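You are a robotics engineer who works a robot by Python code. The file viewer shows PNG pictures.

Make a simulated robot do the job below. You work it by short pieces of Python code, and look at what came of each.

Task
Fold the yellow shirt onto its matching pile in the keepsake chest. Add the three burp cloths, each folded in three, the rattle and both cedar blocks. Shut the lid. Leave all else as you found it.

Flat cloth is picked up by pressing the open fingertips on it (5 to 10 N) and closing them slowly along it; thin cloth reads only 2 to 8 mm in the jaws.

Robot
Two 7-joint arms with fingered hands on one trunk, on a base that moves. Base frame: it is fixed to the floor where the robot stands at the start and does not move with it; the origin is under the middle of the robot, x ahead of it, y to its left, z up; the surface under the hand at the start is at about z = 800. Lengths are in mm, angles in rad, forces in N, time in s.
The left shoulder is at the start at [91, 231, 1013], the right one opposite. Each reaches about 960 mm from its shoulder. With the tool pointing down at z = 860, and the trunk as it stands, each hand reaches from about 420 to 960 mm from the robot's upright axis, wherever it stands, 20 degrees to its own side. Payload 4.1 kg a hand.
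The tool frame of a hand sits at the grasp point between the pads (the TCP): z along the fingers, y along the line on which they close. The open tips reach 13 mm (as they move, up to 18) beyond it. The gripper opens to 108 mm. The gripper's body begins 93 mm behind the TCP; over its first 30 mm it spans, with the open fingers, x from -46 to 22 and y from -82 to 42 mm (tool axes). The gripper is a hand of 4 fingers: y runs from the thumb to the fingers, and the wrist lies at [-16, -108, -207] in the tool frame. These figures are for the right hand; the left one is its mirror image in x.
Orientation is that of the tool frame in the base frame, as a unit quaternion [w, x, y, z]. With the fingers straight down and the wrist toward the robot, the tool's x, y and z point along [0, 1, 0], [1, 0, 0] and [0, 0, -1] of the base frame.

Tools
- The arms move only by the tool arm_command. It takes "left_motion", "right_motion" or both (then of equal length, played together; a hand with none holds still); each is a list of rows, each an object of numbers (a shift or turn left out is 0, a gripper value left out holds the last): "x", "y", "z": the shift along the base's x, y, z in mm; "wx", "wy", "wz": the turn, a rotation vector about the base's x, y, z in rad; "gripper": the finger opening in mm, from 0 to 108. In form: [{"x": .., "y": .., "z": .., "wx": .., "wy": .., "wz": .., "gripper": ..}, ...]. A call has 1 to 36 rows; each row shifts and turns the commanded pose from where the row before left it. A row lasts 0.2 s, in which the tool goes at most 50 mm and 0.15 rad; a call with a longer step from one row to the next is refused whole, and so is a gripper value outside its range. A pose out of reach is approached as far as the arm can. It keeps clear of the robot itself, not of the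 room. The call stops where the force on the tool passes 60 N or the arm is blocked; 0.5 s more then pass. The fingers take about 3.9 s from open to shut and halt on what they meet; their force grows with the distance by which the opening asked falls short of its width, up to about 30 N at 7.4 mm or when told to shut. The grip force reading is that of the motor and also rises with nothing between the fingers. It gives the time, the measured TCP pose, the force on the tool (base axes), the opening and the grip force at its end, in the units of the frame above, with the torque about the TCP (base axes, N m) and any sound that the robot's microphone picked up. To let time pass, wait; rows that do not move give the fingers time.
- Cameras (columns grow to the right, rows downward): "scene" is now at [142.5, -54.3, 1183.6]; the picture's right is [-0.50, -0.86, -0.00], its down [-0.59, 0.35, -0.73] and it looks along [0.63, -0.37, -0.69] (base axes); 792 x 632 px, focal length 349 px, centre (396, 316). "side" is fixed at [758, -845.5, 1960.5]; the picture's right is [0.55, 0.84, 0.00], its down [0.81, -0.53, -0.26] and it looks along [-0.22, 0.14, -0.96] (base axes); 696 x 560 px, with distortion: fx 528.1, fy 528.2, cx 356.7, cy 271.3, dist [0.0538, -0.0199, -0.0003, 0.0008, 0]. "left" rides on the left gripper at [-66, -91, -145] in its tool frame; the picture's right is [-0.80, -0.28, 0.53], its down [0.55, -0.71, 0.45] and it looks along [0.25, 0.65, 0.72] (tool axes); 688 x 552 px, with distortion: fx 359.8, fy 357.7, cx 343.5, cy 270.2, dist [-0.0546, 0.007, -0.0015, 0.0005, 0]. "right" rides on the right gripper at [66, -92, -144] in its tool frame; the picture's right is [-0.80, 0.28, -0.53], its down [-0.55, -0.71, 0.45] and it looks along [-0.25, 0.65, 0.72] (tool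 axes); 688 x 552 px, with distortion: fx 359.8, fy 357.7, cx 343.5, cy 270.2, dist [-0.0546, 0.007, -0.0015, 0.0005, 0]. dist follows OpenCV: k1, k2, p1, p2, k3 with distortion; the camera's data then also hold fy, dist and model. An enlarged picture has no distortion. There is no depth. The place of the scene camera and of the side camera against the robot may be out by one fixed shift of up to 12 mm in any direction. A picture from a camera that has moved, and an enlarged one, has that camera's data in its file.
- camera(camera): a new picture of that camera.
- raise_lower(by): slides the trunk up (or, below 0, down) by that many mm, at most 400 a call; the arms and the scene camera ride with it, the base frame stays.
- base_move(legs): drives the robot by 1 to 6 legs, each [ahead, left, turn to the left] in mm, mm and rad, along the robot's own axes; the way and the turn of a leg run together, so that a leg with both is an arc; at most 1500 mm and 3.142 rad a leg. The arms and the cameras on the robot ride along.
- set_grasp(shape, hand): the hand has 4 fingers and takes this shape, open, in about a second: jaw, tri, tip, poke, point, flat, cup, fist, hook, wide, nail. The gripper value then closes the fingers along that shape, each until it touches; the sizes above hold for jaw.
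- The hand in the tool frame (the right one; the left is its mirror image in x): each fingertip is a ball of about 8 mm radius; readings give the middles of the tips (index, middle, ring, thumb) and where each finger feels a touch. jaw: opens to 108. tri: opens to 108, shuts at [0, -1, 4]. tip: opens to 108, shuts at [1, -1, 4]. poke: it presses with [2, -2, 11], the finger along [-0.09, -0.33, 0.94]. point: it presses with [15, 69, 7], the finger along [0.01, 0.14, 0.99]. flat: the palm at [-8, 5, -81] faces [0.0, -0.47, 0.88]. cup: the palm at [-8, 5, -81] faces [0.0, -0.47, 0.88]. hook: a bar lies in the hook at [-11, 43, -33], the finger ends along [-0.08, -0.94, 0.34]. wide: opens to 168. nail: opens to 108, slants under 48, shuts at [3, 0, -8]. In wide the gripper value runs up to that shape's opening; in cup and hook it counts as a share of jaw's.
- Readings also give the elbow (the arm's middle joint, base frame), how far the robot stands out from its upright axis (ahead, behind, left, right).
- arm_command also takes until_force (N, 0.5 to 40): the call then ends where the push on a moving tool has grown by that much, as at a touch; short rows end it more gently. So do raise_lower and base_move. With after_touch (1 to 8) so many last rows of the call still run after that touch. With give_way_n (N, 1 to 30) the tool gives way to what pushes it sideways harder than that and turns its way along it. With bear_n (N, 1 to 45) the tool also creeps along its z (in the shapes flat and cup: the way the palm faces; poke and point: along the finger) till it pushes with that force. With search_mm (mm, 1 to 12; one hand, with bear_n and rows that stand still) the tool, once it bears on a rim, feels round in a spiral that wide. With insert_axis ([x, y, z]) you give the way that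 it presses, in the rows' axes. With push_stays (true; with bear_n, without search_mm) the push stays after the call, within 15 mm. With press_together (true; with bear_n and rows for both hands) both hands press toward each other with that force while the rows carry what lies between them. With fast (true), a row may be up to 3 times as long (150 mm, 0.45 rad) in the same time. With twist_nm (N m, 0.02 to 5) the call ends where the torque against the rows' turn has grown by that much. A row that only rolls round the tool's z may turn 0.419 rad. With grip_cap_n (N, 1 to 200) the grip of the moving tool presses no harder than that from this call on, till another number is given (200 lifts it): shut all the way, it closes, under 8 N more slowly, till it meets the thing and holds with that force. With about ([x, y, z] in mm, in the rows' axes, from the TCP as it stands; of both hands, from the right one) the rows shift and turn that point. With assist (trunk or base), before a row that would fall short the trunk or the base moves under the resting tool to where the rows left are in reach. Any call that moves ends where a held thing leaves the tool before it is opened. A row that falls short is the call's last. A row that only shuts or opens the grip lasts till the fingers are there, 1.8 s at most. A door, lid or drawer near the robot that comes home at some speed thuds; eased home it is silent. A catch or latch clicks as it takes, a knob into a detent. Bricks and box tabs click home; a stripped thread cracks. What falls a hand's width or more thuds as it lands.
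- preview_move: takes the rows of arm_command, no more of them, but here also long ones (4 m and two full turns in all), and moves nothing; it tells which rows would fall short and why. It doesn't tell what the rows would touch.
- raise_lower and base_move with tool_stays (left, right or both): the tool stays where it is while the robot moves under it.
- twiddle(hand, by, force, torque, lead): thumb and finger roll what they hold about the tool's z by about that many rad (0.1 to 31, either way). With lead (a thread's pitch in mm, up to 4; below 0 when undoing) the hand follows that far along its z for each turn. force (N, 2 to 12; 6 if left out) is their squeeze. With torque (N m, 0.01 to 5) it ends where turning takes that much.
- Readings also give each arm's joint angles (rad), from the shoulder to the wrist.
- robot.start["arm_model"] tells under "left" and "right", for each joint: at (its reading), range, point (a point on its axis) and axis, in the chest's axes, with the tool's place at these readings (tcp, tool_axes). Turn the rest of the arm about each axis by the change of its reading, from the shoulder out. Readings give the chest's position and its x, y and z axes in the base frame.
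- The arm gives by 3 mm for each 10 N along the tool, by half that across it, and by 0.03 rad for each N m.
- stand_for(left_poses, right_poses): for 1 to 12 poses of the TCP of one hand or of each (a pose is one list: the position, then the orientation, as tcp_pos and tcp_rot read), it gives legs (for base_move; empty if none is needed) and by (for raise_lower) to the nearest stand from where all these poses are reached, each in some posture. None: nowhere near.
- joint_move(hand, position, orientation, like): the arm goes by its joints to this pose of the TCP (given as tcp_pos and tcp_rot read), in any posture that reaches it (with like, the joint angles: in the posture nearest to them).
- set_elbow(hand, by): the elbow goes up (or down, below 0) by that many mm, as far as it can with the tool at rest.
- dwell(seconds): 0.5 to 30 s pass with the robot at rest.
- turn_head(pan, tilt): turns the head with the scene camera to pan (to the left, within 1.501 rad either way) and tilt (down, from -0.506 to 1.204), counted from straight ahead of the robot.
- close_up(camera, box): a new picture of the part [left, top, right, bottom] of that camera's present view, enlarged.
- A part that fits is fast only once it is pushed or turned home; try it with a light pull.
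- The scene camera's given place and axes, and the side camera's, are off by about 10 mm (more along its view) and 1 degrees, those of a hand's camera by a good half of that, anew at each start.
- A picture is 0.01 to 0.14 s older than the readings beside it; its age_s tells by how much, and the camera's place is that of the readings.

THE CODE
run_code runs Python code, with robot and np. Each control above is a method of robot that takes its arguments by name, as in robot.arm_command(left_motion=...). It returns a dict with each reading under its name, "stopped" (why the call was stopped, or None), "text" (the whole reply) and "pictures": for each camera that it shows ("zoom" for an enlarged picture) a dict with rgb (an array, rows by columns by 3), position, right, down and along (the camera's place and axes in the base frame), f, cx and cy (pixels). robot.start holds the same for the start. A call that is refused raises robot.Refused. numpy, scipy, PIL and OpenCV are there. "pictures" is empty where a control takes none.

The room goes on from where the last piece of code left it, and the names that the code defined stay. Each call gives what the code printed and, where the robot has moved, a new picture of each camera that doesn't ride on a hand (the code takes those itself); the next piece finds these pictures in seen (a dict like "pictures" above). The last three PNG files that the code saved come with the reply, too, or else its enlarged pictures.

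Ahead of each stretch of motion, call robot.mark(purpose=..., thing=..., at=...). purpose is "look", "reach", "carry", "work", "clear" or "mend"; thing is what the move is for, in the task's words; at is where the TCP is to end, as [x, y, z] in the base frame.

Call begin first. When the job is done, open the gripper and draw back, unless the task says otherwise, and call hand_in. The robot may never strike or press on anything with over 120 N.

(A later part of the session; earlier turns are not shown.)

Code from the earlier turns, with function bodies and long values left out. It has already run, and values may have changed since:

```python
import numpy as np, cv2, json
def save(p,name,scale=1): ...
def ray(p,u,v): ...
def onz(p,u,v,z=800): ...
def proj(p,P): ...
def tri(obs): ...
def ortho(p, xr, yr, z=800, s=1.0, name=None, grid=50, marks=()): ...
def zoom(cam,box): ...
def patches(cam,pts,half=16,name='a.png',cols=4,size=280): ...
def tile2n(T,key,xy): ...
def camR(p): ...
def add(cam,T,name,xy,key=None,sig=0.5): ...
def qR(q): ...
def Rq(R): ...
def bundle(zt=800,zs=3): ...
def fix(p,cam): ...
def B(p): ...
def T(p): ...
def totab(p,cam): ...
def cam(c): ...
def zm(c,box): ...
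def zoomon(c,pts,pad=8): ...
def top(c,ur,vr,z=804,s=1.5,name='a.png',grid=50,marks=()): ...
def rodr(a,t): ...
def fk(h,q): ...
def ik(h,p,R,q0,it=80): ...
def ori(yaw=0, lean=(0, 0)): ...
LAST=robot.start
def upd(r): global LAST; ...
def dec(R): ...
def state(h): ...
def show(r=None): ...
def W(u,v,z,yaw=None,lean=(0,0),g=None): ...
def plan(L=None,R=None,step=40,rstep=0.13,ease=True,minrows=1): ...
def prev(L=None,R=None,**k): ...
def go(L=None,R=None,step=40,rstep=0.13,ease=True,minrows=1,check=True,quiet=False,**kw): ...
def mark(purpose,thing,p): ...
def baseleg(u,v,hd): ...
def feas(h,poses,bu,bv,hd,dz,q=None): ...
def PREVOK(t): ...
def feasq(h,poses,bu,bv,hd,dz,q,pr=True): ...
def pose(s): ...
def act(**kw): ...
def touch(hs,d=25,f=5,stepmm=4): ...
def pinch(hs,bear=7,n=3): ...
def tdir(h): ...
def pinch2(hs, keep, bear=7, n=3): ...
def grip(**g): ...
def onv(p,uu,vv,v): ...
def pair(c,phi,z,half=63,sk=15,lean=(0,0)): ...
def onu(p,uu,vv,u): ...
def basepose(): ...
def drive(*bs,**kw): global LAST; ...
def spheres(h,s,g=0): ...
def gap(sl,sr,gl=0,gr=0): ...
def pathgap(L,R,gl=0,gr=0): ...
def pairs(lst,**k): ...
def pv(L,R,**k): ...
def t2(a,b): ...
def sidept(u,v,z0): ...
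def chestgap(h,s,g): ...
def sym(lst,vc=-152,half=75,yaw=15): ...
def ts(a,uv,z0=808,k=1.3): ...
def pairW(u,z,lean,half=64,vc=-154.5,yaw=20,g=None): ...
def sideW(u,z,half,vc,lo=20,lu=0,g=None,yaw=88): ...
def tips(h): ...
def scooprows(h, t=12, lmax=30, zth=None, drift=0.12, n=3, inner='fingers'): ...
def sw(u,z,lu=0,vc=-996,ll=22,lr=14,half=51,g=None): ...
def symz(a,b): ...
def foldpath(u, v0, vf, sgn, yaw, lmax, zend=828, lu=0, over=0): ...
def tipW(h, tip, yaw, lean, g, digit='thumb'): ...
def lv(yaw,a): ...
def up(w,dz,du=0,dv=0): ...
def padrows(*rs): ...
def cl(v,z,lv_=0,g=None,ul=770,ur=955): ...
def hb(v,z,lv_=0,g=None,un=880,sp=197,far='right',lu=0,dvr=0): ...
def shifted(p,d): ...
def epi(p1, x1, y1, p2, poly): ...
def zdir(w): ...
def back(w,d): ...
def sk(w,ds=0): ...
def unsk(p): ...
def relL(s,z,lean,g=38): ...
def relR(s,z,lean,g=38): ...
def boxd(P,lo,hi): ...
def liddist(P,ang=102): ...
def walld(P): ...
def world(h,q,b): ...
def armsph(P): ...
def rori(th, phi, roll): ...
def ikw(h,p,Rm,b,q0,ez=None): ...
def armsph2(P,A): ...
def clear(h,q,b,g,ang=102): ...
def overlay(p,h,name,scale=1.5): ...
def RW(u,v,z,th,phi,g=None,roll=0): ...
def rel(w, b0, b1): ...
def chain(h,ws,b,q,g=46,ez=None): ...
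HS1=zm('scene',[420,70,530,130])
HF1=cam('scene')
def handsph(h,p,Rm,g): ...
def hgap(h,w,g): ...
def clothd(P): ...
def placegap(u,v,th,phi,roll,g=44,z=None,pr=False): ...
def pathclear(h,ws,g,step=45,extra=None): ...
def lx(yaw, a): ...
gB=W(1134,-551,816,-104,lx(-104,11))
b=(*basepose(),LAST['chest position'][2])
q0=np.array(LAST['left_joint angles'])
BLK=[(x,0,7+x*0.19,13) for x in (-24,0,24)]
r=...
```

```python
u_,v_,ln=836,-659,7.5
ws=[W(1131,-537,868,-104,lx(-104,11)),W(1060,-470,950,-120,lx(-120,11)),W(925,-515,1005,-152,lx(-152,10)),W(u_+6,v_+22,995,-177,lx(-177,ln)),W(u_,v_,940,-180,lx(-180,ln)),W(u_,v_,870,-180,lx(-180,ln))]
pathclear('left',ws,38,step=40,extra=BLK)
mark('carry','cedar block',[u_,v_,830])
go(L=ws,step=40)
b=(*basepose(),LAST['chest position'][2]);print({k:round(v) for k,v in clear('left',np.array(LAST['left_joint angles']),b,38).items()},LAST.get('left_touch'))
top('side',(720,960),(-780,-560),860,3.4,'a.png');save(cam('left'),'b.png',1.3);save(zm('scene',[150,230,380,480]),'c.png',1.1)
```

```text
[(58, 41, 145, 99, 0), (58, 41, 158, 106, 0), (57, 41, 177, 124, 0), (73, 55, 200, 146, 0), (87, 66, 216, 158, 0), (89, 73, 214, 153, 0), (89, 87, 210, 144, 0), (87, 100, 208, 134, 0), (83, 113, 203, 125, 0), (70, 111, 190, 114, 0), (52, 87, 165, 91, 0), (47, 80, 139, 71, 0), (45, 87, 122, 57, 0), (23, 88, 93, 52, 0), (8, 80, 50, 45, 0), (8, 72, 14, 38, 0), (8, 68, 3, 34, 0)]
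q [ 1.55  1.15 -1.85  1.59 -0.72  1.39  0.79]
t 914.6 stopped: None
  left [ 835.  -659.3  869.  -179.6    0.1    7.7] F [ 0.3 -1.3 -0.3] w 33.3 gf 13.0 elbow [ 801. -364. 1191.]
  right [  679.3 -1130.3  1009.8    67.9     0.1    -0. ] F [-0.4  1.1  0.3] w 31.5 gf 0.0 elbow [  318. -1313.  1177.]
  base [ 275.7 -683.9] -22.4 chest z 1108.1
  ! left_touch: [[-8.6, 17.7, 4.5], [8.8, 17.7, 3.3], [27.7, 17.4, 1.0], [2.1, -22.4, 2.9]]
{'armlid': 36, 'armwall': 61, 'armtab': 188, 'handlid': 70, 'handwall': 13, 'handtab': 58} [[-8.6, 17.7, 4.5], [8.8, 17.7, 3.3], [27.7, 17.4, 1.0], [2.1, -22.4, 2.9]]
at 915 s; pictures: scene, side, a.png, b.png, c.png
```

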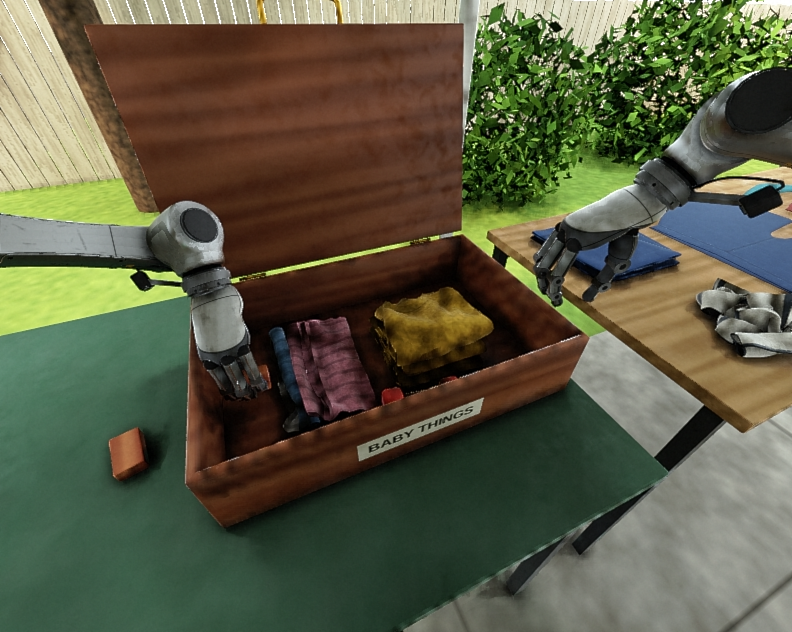

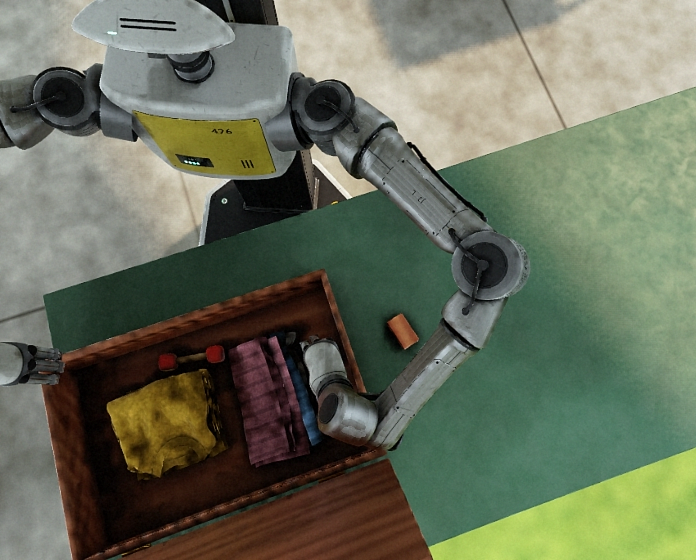

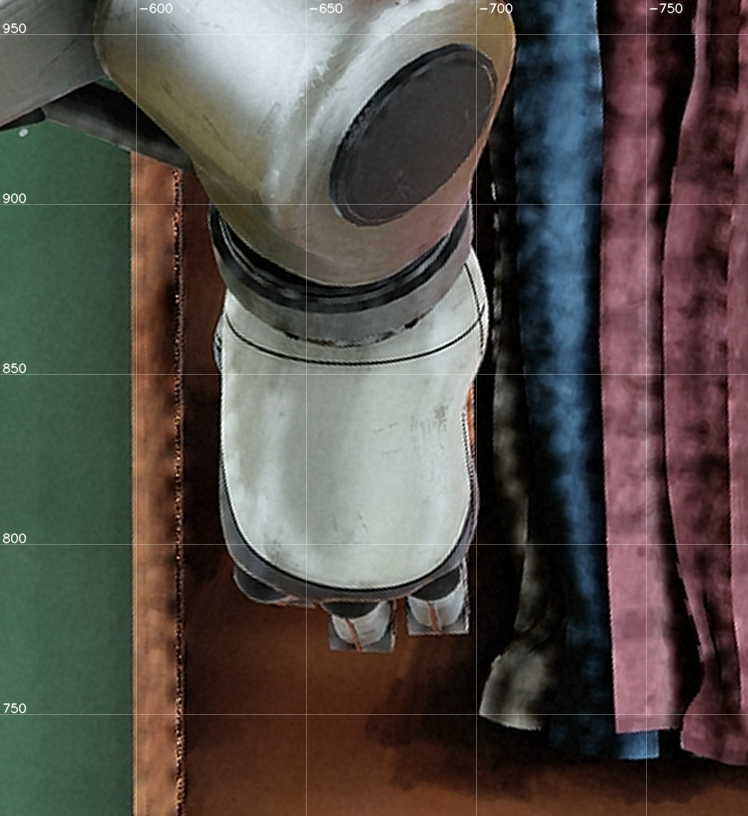

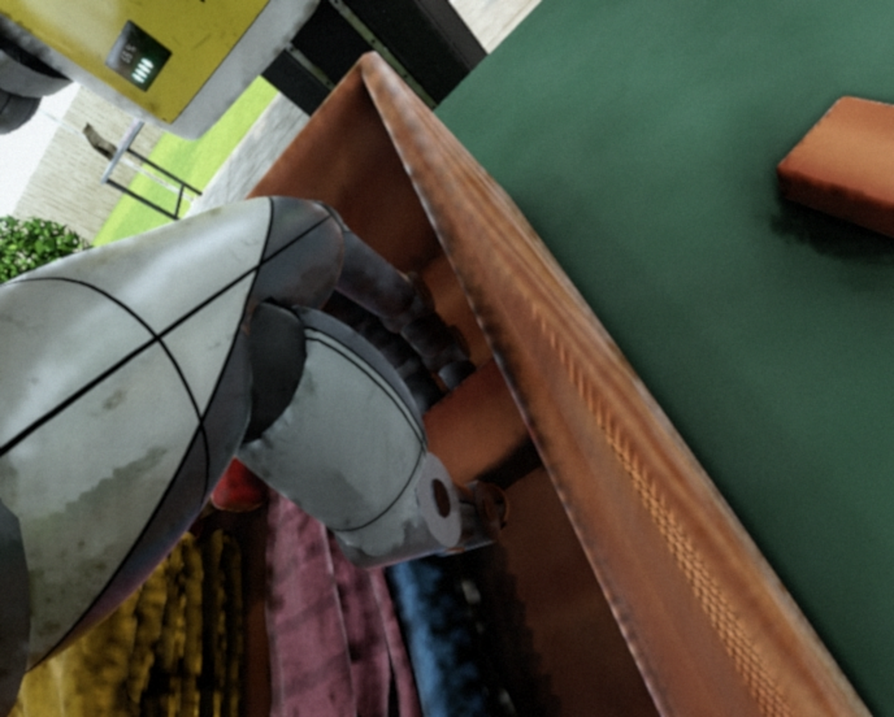

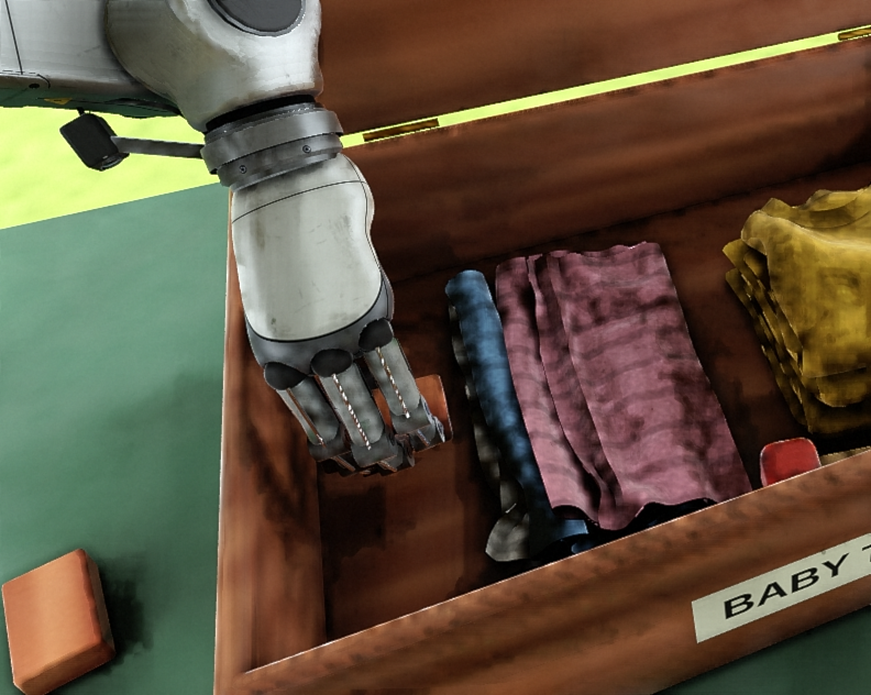

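```python
d=B([0,1.,0])
go(L=[W(835.5,-658,842,-180,lx(-180,7.5))],step=14,quiet=True)
r=act(left_motion=[{'z':-3.}]*7,until_force=5);show(r)
print(tips('left'))
save(zm('scene',[170,280,340,460]),'a.png',1.1)
```

```text
t 917.5 stopped: stopped in row 7 (left hand): the force on the tool changed by as much as was asked; the commanded pose now lies on the row's line, as far along as the tool got
  left [ 836.  -658.1  827.8 -180.1   -0.1    7.5] F [-0.4 -1.7  1.2] w 34.9 gf 15.1 elbow [ 808. -371. 1174.]
  right [  679.3 -1130.3  1009.7    67.9     0.1    -0. ] F [-1.5  1.5 -0.6] w 31.5 gf 0.0 elbow [  318. -1314.  1177.]
  base [ 275.7 -683.9] -22.4 chest z 1108.4
  ! left_touch: [[-8.4, 18.2, 3.9], [8.7, 18.4, 3.0], [28.8, 17.3, 0.1], [2.8, -22.2, 2.8]]
[[ 813.  -650.8  823.4]
 [ 813.3 -667.5  826.1]
 [ 813.3 -685.4  830.9]
 [ 864.4 -660.2  825.3]]
at 917 s; pictures: scene, side, a.png
```

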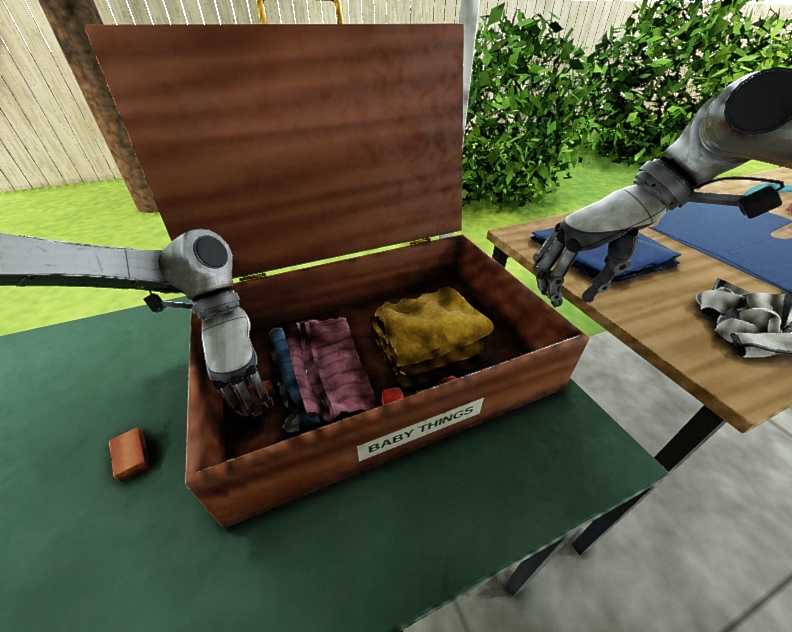

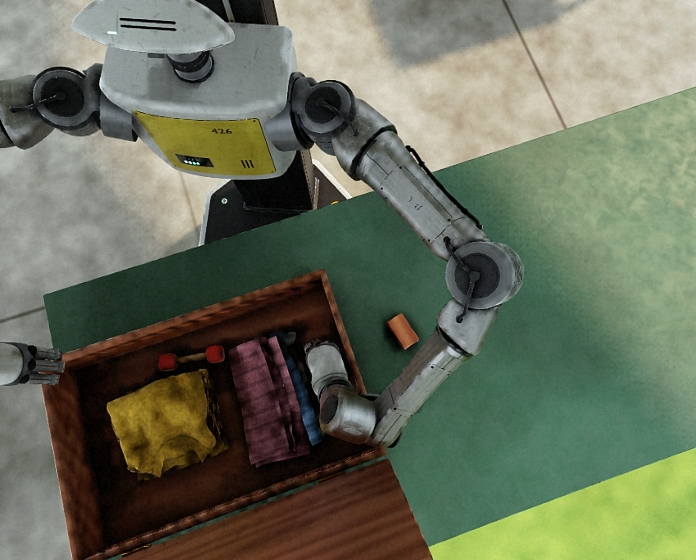

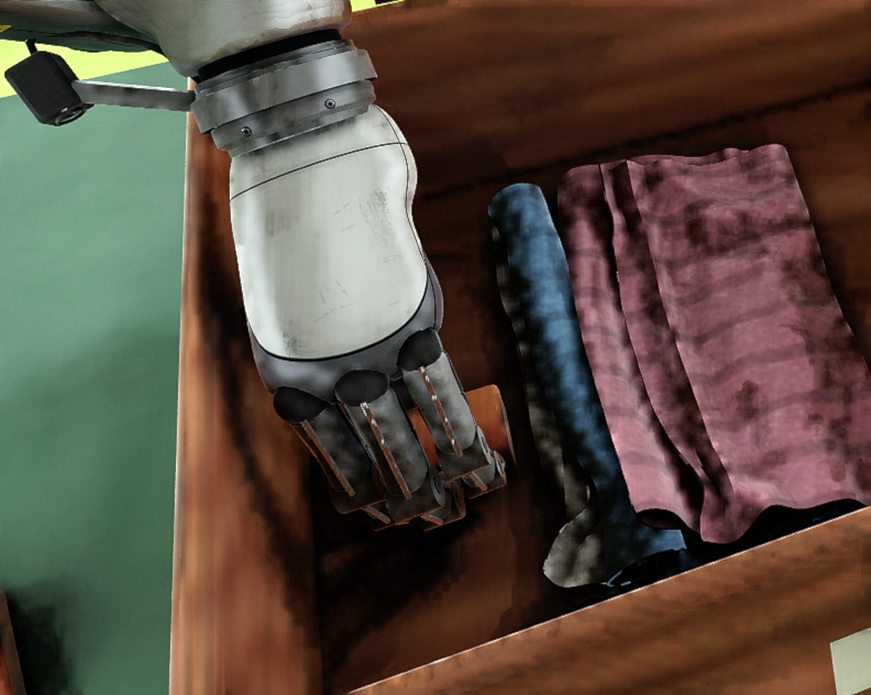

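```python
mark('clear','cedar block',[836,-660,985])
r=act(left_motion=[{'gripper':53.}]);print(r['left_grip_width'],r.get('left_touch'))
gN=W(816,-478.5,815.5,-166,(0,0),g=90)
ws=[W(836,-659,890,-180,lx(-180,7)),W(832,-645,980,-178,lx(-178,4),g=90),W(820,-540,985,-170,(0,1)),up(gN,105,0,-3),up(gN,45)]
pathclear('left',ws,80,step=40)
mark('reach','cedar block',gN['s'])
go(L=ws,step=36)
pL=cam('left');save(pL,'a.png',1.3)
ortho(pL,(740,900),(-550,-400),821,5,'b.png',grid=10,marks=[(816,-478)])
print(tips('left'))
```

```text
52.6 None
[(9, 63, 4, 31, 0), (17, 71, 17, 37, 0), (22, 80, 57, 45, 0), (32, 91, 99, 54, 0), (38, 96, 114, 59, 0), (37, 100, 128, 73, 0), (41, 112, 153, 104, 0), (51, 127, 172, 128, 0), (63, 141, 180, 145, 0), (70, 145, 179, 144, 0), (70, 141, 173, 119, 0), (71, 138, 170, 108, 0)]
q [ 1.51  1.53 -1.97  1.73 -0.82  1.41  0.8 ]
t 922.4 stopped: None
  left [ 816.  -479.3  860.3 -165.9    0.1    0.1] F [-0.8 -1.8  0.9] w 92.0 gf 0.1 elbow [ 720. -244. 1214.]
  right [  679.5 -1129.8  1009.8    67.9     0.1    -0. ] F [-2.1 -0.3 -0.7] w 31.5 gf 0.1 elbow [  319. -1314.  1176.]
  base [ 275.7 -683.8] -22.4 chest z 1108.0
[[ 763.4 -484.5  855.2]
 [ 767.4 -502.   855.6]
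 [ 771.3 -519.2  860.1]
 [ 868.7 -472.8  856.8]]
at 922 s; pictures: scene, side, a.png, b.png
```

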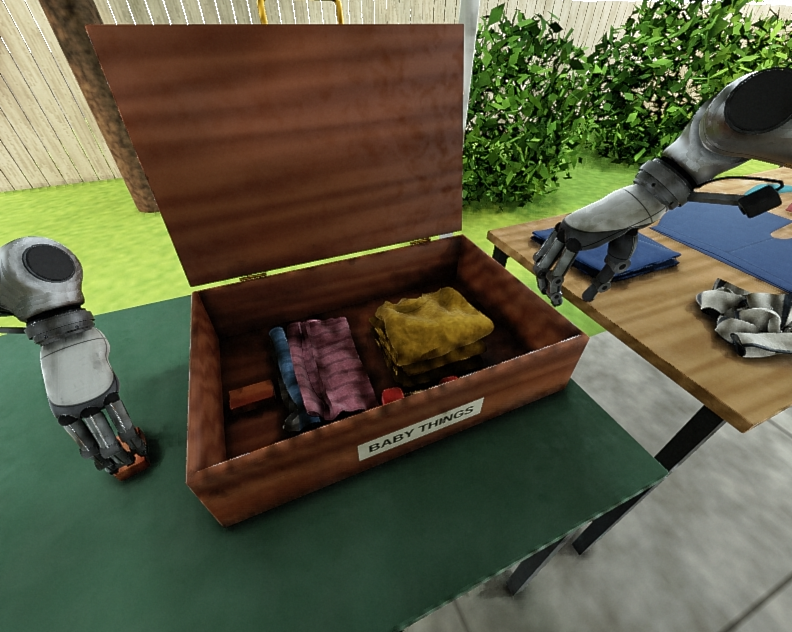

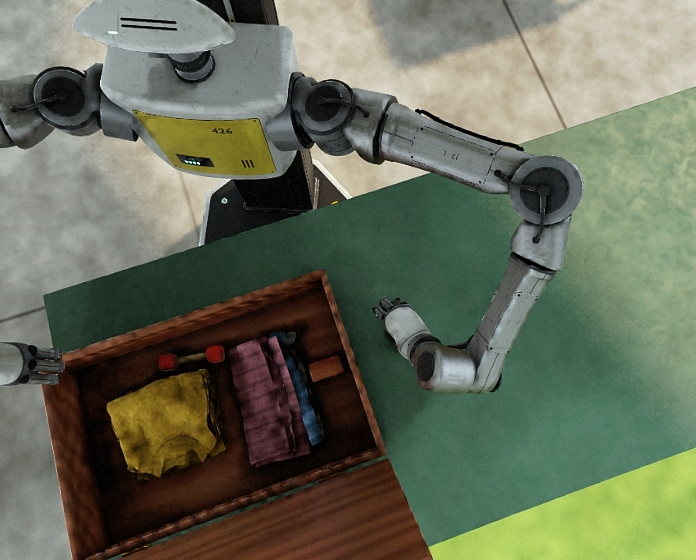

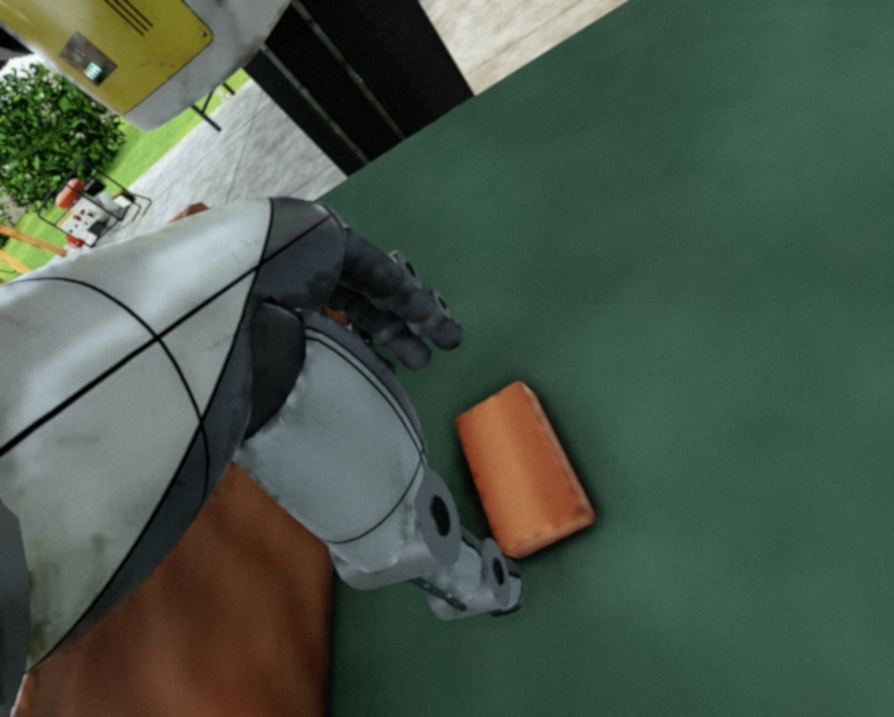

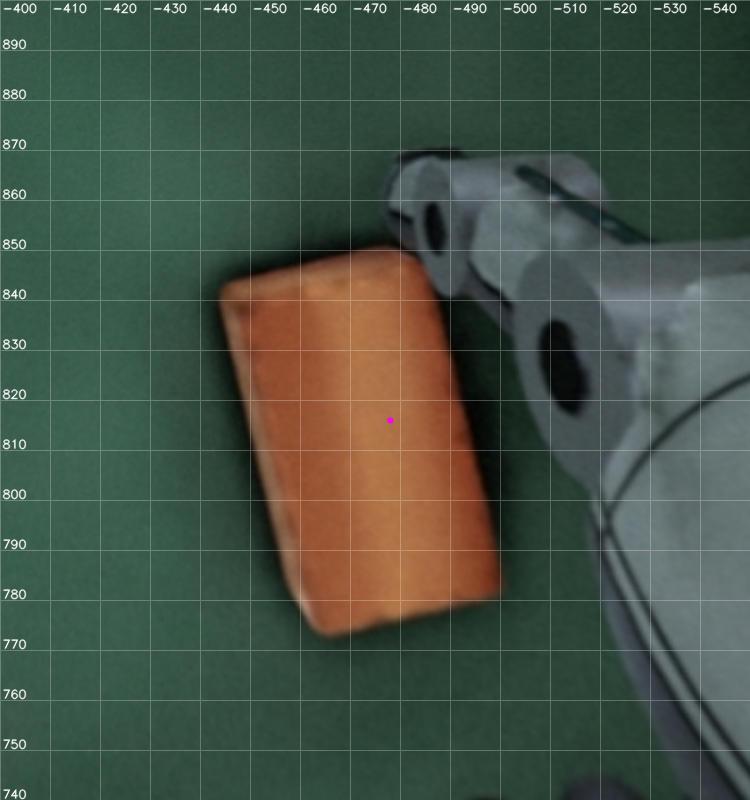

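```python
gN=W(813,-476.5,816,-166,(0,0))
go(L=[up(gN,22),gN],step=14)
print(tips('left'),LAST.get('left_touch'))
r=act(left_motion=[{'gripper':0.}],grip_cap_n=18);show(r)
print(tips('left'))
save(zm('left',[260,200,520,480]),'a.png',1.2)
top('side',(660,920),(-760,-580),832,3,'b.png')
```

```text
t 923.9 stopped: None
  left [ 812.8 -476.3  815.8 -165.9    0.1    0.1] F [-0.6 -1.8 -0.7] w 92.0 gf 0.0 elbow [ 729. -250. 1196.]
  right [  679.5 -1129.7  1009.9    67.9     0.1    -0. ] F [-2.  -0.4 -0.6] w 31.5 gf 0.0 elbow [  319. -1314.  1176.]
  base [ 275.7 -683.9] -22.4 chest z 1108.0
[[ 760.1 -481.5  810.7]
 [ 764.1 -499.   811.1]
 [ 768.  -516.2  815.6]
 [ 865.5 -469.9  812.3]] None
t 926.0 stopped: None
  left [ 812.8 -476.4  815.9 -165.9    0.1    0.1] F [-0.4 -1.6 -0.6] w 63.8 gf 18.1 elbow [ 729. -250. 1196.]
  right [  679.5 -1129.7  1009.8    67.9     0.1    -0. ] F [-2.1 -0.3 -0.6] w 31.5 gf 0.0 elbow [  319. -1314.  1176.]
  base [ 275.7 -683.9] -22.4 chest z 1108.0
  ! left_touch: [[-9.4, 35.4, 3.6], [9.9, 34.9, 3.8], -, [3.7, -34.8, 2.8]]
[[ 772.6 -478.6  811.7]
 [ 776.1 -495.4  811.8]
 [ 785.8 -512.3  816.8]
 [ 853.2 -470.9  812.7]]
at 926 s; pictures: scene, side, a.png, b.png
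```

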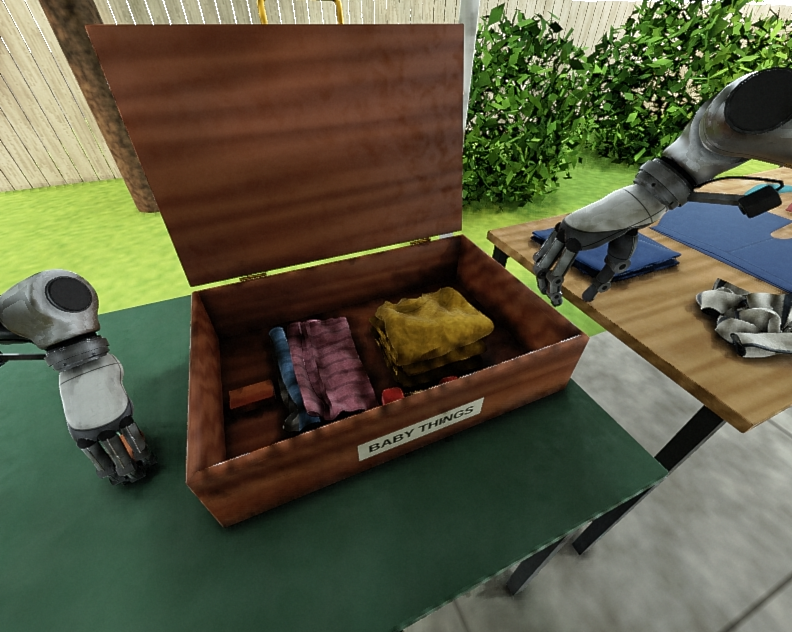

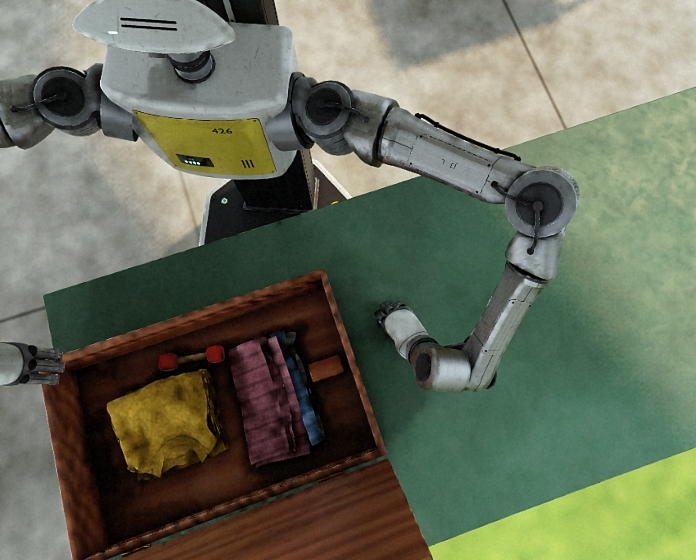

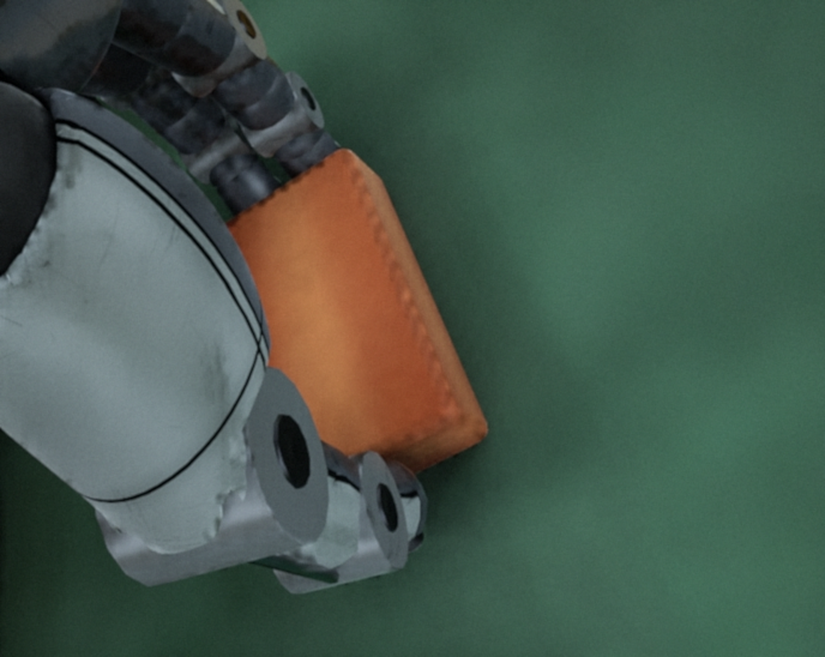

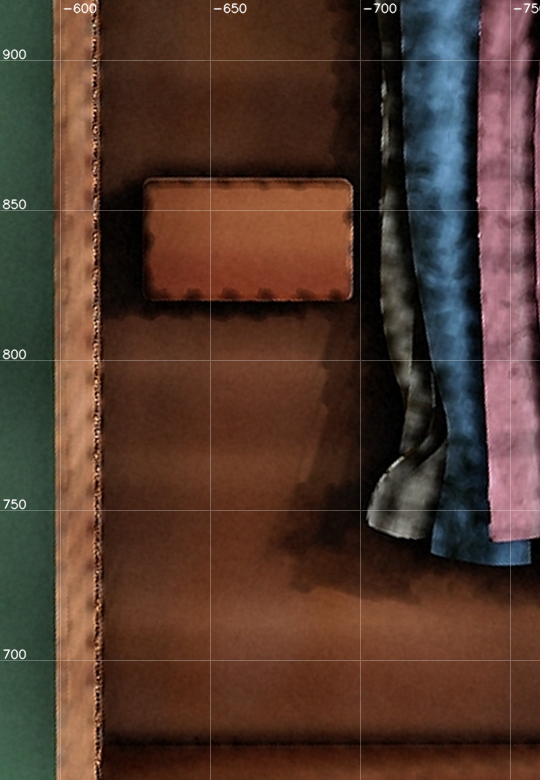

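```python
BLK2=[(0,y,6,15) for y in (-21,0,21)]
ws=[W(811,-480,900,-167,(0,0)),W(795,-535,985,-172,(0,0)),W(762,-640,985,-179,(0,0)),W(754,-656,920,-180,(0,0)),W(754,-656,845,-180,(0,0))]
pathclear('left',ws,70,step=36,extra=BLK2)
mark('carry','cedar block',[754,-656,828])
go(L=ws,step=34)
r=act(left_motion=[{'z':-3.}]*8,until_force=5);show(r)
print(tips('left'))
save(zm('scene',[170,280,340,480]),'a.png',1.1)
```

```text
[(73, 138, 170, 95, 0), (72, 142, 173, 112, 0), (71, 146, 178, 132, 0), (66, 146, 179, 150, 0), (57, 144, 178, 145, 0), (50, 142, 170, 134, 0), (39, 142, 149, 118, 0), (31, 152, 128, 113, 0), (35, 162, 118, 120, 0), (31, 165, 102, 122, 0), (23, 160, 63, 118, 0), (14, 153, 34, 90, 0), (13, 146, 20, 57, 0), (13, 143, 20, 40, 0)]
q [ 1.56  1.13 -1.9   1.83 -0.82  1.26  1.03]
t 930.0 stopped: None
  left [ 754.5 -655.6  845.4 -180.3    0.    -0.2] F [-0.4 -0.7 -0.7] w 62.2 gf 18.3 elbow [ 805. -374. 1197.]
  right [  679.3 -1130.4  1009.7    67.9     0.1    -0.1] F [-0.5  1.1  0.3] w 31.5 gf 0.0 elbow [  318. -1314.  1177.]
  base [ 275.7 -683.9] -22.4 chest z 1109.4
  ! left_touch: [[-7.7, 34.2, 4.0], [10.8, 34.9, 4.0], -, [3.5, -35.3, 2.6]]
t 931.9 stopped: stopped in row 7 (left hand): the force on the tool changed by as much as was asked; the commanded pose now lies on the row's line, as far along as the tool got
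  left [ 754.1 -655.7  830.  -180.3    0.    -0.3] F [-0.2 -1.6  1.5] w 62.1 gf 18.1 elbow [ 807. -378. 1188.]
  right [  679.3 -1130.4  1009.6    67.9     0.1    -0.1] F [-0.5  1.1  0.3] w 31.5 gf 0.0 elbow [  318. -1314.  1177.]
  base [ 275.7 -683.9] -22.4 chest z 1109.4
  ! left_touch: [[-8.3, 33.5, 4.3], [9.6, 35.0, 4.0], -, [3.9, -36.2, 2.9]]
[[ 715.3 -646.8  826.1]
 [ 713.8 -664.8  826.3]
 [ 719.9 -684.3  830.4]
 [ 795.2 -659.8  826.7]]
at 932 s; pictures: scene, side, a.png
```

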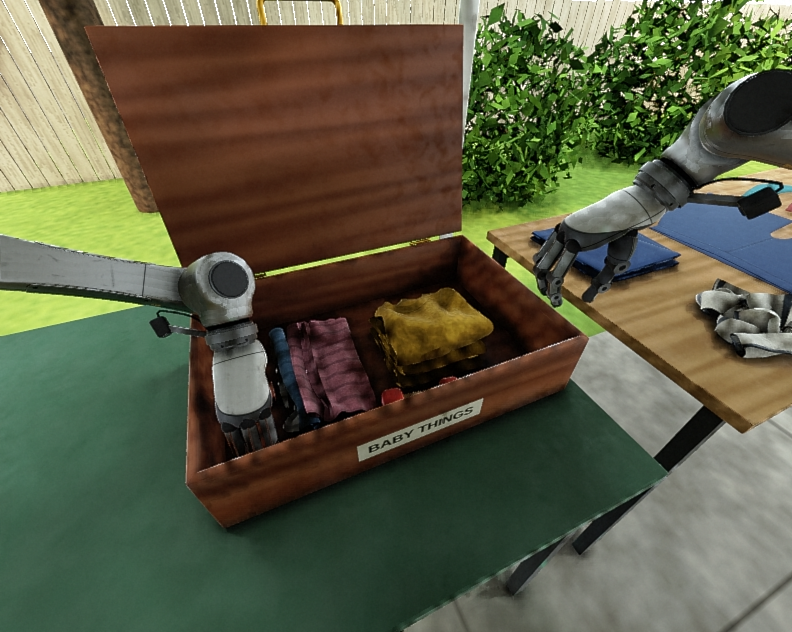

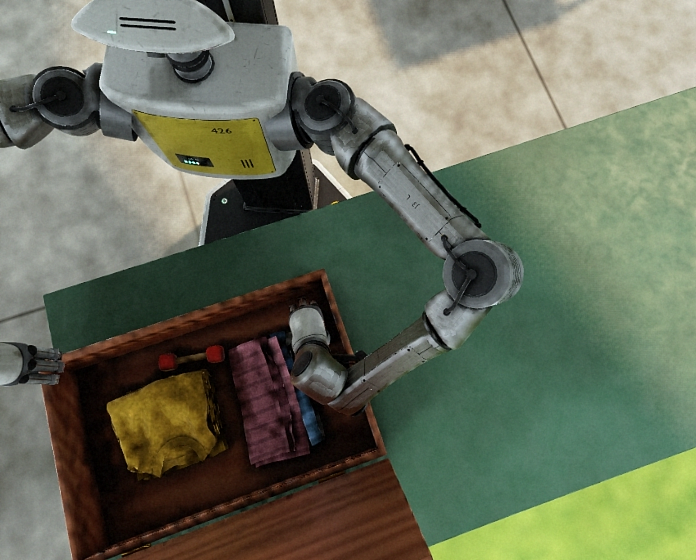

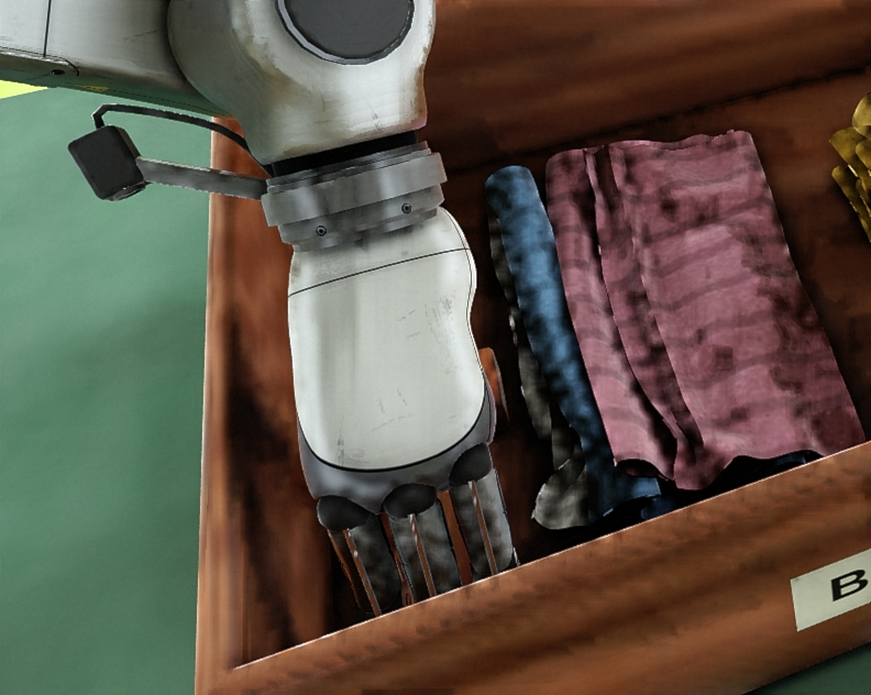

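```python
save(HS1,'a.png',1.1)
HS2=zm('scene',[240,0,360,60]);save(HS2,'b.png',1.1)
save(cam('right'),'c.png',1.2)
print(HS1['position'],HS2['position'])
```

```text
[ 399.46964528 -745.05596158 1425.74030756] [ 415.11052633 -745.02319371 1308.24258763]
at 932 s; pictures: a.png, b.png, c.png
```

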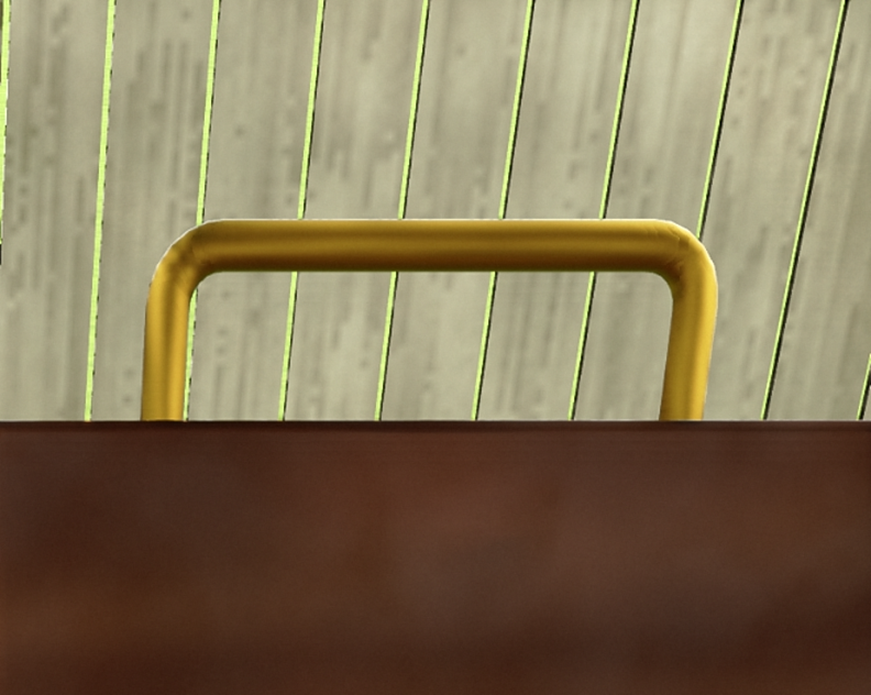

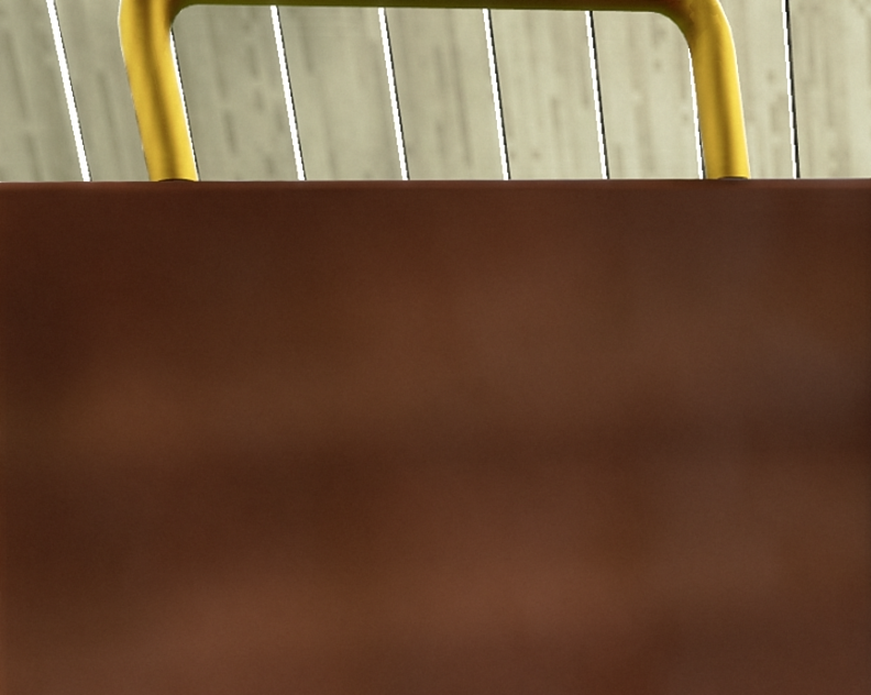

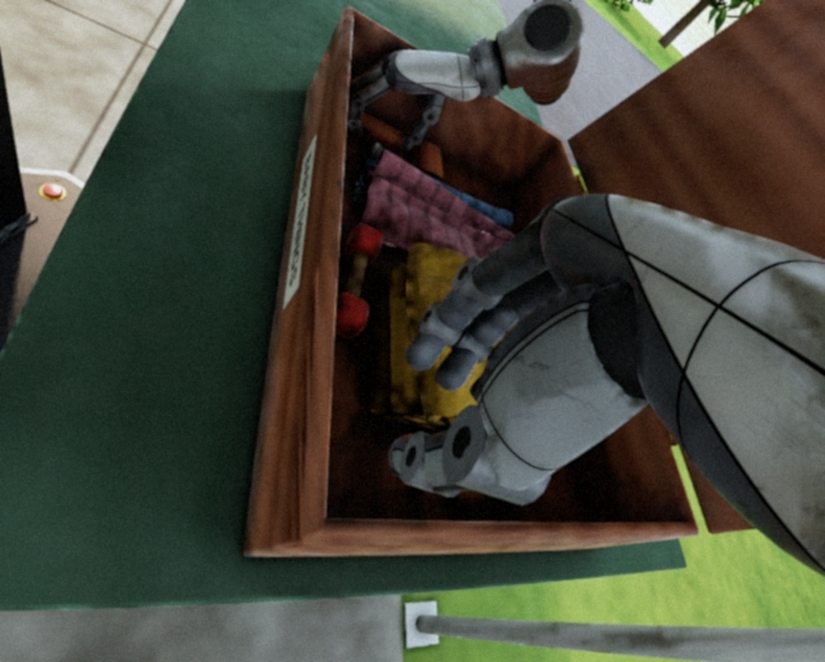

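```python
HF2=cam('scene');HD2=cam('side')
for k,a,c in (('topL',(317,110),(86,27)),('topR',(629,109),(463,25)),('botL',(331,298),(191,286)),('botR',(581,297),(461,232)),('hinge1',(379,301),(253,276)),('hinge2',(537,300),(420,241))):
    print(k,tri([(HF1,*a),(HF2,*c)]))
print('leg foot',tri([(HS1,162/1.1,421/1.1),(HS2,176/1.1,180/1.1)]),tri([(HS1,682/1.1,421/1.1),(HS2,728/1.1,179/1.1)]))
print('bar underside',tri([(HS1,205/1.1,274/1.1),(HS2,190/1.1,7/1.1)]),tri([(HS1,655/1.1,273/1.1),(HS2,668/1.1,13/1.1)]))
for u in (1120,1130,1140,1150): print(u,onu(HS1,430/1.1,245/1.1,u).round(1),onu(HS1,430/1.1,421/1.1,u-12).round(1),(onu(HS1,430/1.1,219/1.1,u)-onu(HS1,430/1.1,271/1.1,u)).round(1))
H=np.array([1043,938.]);RB=425
def arcw(a,ln,v=-890,dz=12,g=None):
    bar=np.array([H[0]-RB*np.cos(np.radians(a)),v,H[1]+RB*np.sin(np.radians(a))]);w=W(*bar,0,(ln,0),g);return back(w,-dz)
b=(*basepose(),1390.)
qr=np.array(LAST['right_joint angles']);print(qr)
ws=[W(800,-1080,1380,40,(-12,0)),W(950,-950,1460,10,(-28,0))]+[arcw(a,-30-(102-a)*0.15) for a in (102,85,70,55,40,25,10,0)]
chain('right',ws,b,qr,20)
```

```text
topL (array([1126.75090344, -605.03554002, 1302.90881796]), [2.4, 2.4])
topR (array([ 1131.8683766 , -1181.27239127,  1303.55956115]), [1.7, 1.7])
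botL (array([1045.05680841, -602.57230856,  937.4186283 ]), [2.1, 2.1])
botR (array([ 1079.01287728, -1202.55964189,   912.10046903]), [1.0, 1.0])
hinge1 (array([1023.6394519, -712.7817684,  944.3465147]), [0.5, 0.5])
hinge2 (array([ 1043.42028438, -1075.22113294,   931.59325272]), [3.9, 3.9])
leg foot (array([1125.7362824 , -831.33733967, 1304.48981995]), [0.4, 0.4]) (array([1126.63828393, -950.75730431, 1304.37836882]), [0.7, 0.7])
bar underside (array([1135.85284913, -840.80866944, 1331.72330718]), [0.5, 0.5]) (array([1135.28926369, -941.93156966, 1332.03892336]), [0.0, 0.0])
1120 [1120.  -887.2 1339.2] [1108.  -889.7 1307.4] [0.  1.4 9.6]
1130 [1130.  -889.2 1338. ] [1118.  -891.7 1305.8] [0.  1.4 9.8]
1140 [1140.  -891.2 1336.8] [1128.  -893.8 1304.1] [0.  1.4 9.9]
1150 [1150.  -893.1 1335.6] [1138.  -895.8 1302.4] [ 0.   1.5 10. ]
[ 1.223  1.408 -0.873  1.993  2.199 -1.25  -0.71 ]
   [  800. -1080.  1380.    40.   -12.     0.] e 0.0 [ 1.38  1.26 -0.9   2.01  1.72 -1.01 -0.01] elb [  385. -1297.  1471.] [411, 539, 544, 289, 439, 565]
   [ 950. -950. 1460.   10.  -28.    0.] e 0.0 [ 1.47  0.76 -0.92  1.86  0.83 -1.17  0.87] elb [  547. -1203.  1440.] [359, 455, 546, 210, 514, 640]
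   [1137. -890. 1343.    0.  -30.    0.] e 0.0 [ 1.49  0.27 -1.09  1.06  0.54 -0.83  0.98] elb [  641. -1047.  1386.] [143, 389, 522, 15, 399, 523]
   [1012. -890. 1351.    0.  -33.    0.] e 0.0 [ 1.32  0.5  -1.04  1.71  0.36 -1.15  1.15] elb [  593. -1140.  1349.] [248, 357, 485, 95, 398, 530]
   [ 904. -890. 1328.    0.  -35.    0.] e 0.0 [ 1.17  0.61 -1.04  2.11  0.22 -1.35  1.25] elb [  549. -1184.  1309.] [340, 327, 445, 192, 395, 506]
   [ 806. -890. 1277.    0.  -37.    0.] e 0.0 [ 0.99  0.67 -1.13  2.4  -0.03 -1.49  1.31] elb [  500. -1205.  1252.] [426, 293, 388, 278, 342, 454]
   [ 725. -890. 1202.    0.  -39.    0.] e 4.5 [ 0.21  0.15 -0.81  2.48 -0.38 -1.33  0.47] elb [ 337. -999. 1022.] [489, 239, 158, 339, 248, 377]
   [ 666. -890. 1109.    0.  -42.    0.] e 0.0 [-0.18  0.28 -0.86  2.43 -0.58 -0.86  0.55] elb [ 173. -988. 1020.] [532, 245, 156, 382, 153, 285]
   [ 633. -890. 1003.    0.  -44.    0.] e 0.0 [-0.51  0.19 -0.69  2.17 -0.67 -0.29  0.54] elb [  79. -903. 1047.] [544, 187, 171, 392, 57, 180]
   [ 627. -890.  930.    0.  -45.    0.] e 0.0 [-0.59  0.06 -0.56  1.93 -0.64  0.03  0.43] elb [  79. -849. 1055.] [539, 160, 123, 391, 8, 106]
at 932 s; pictures: none, as the robot has not moved
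```

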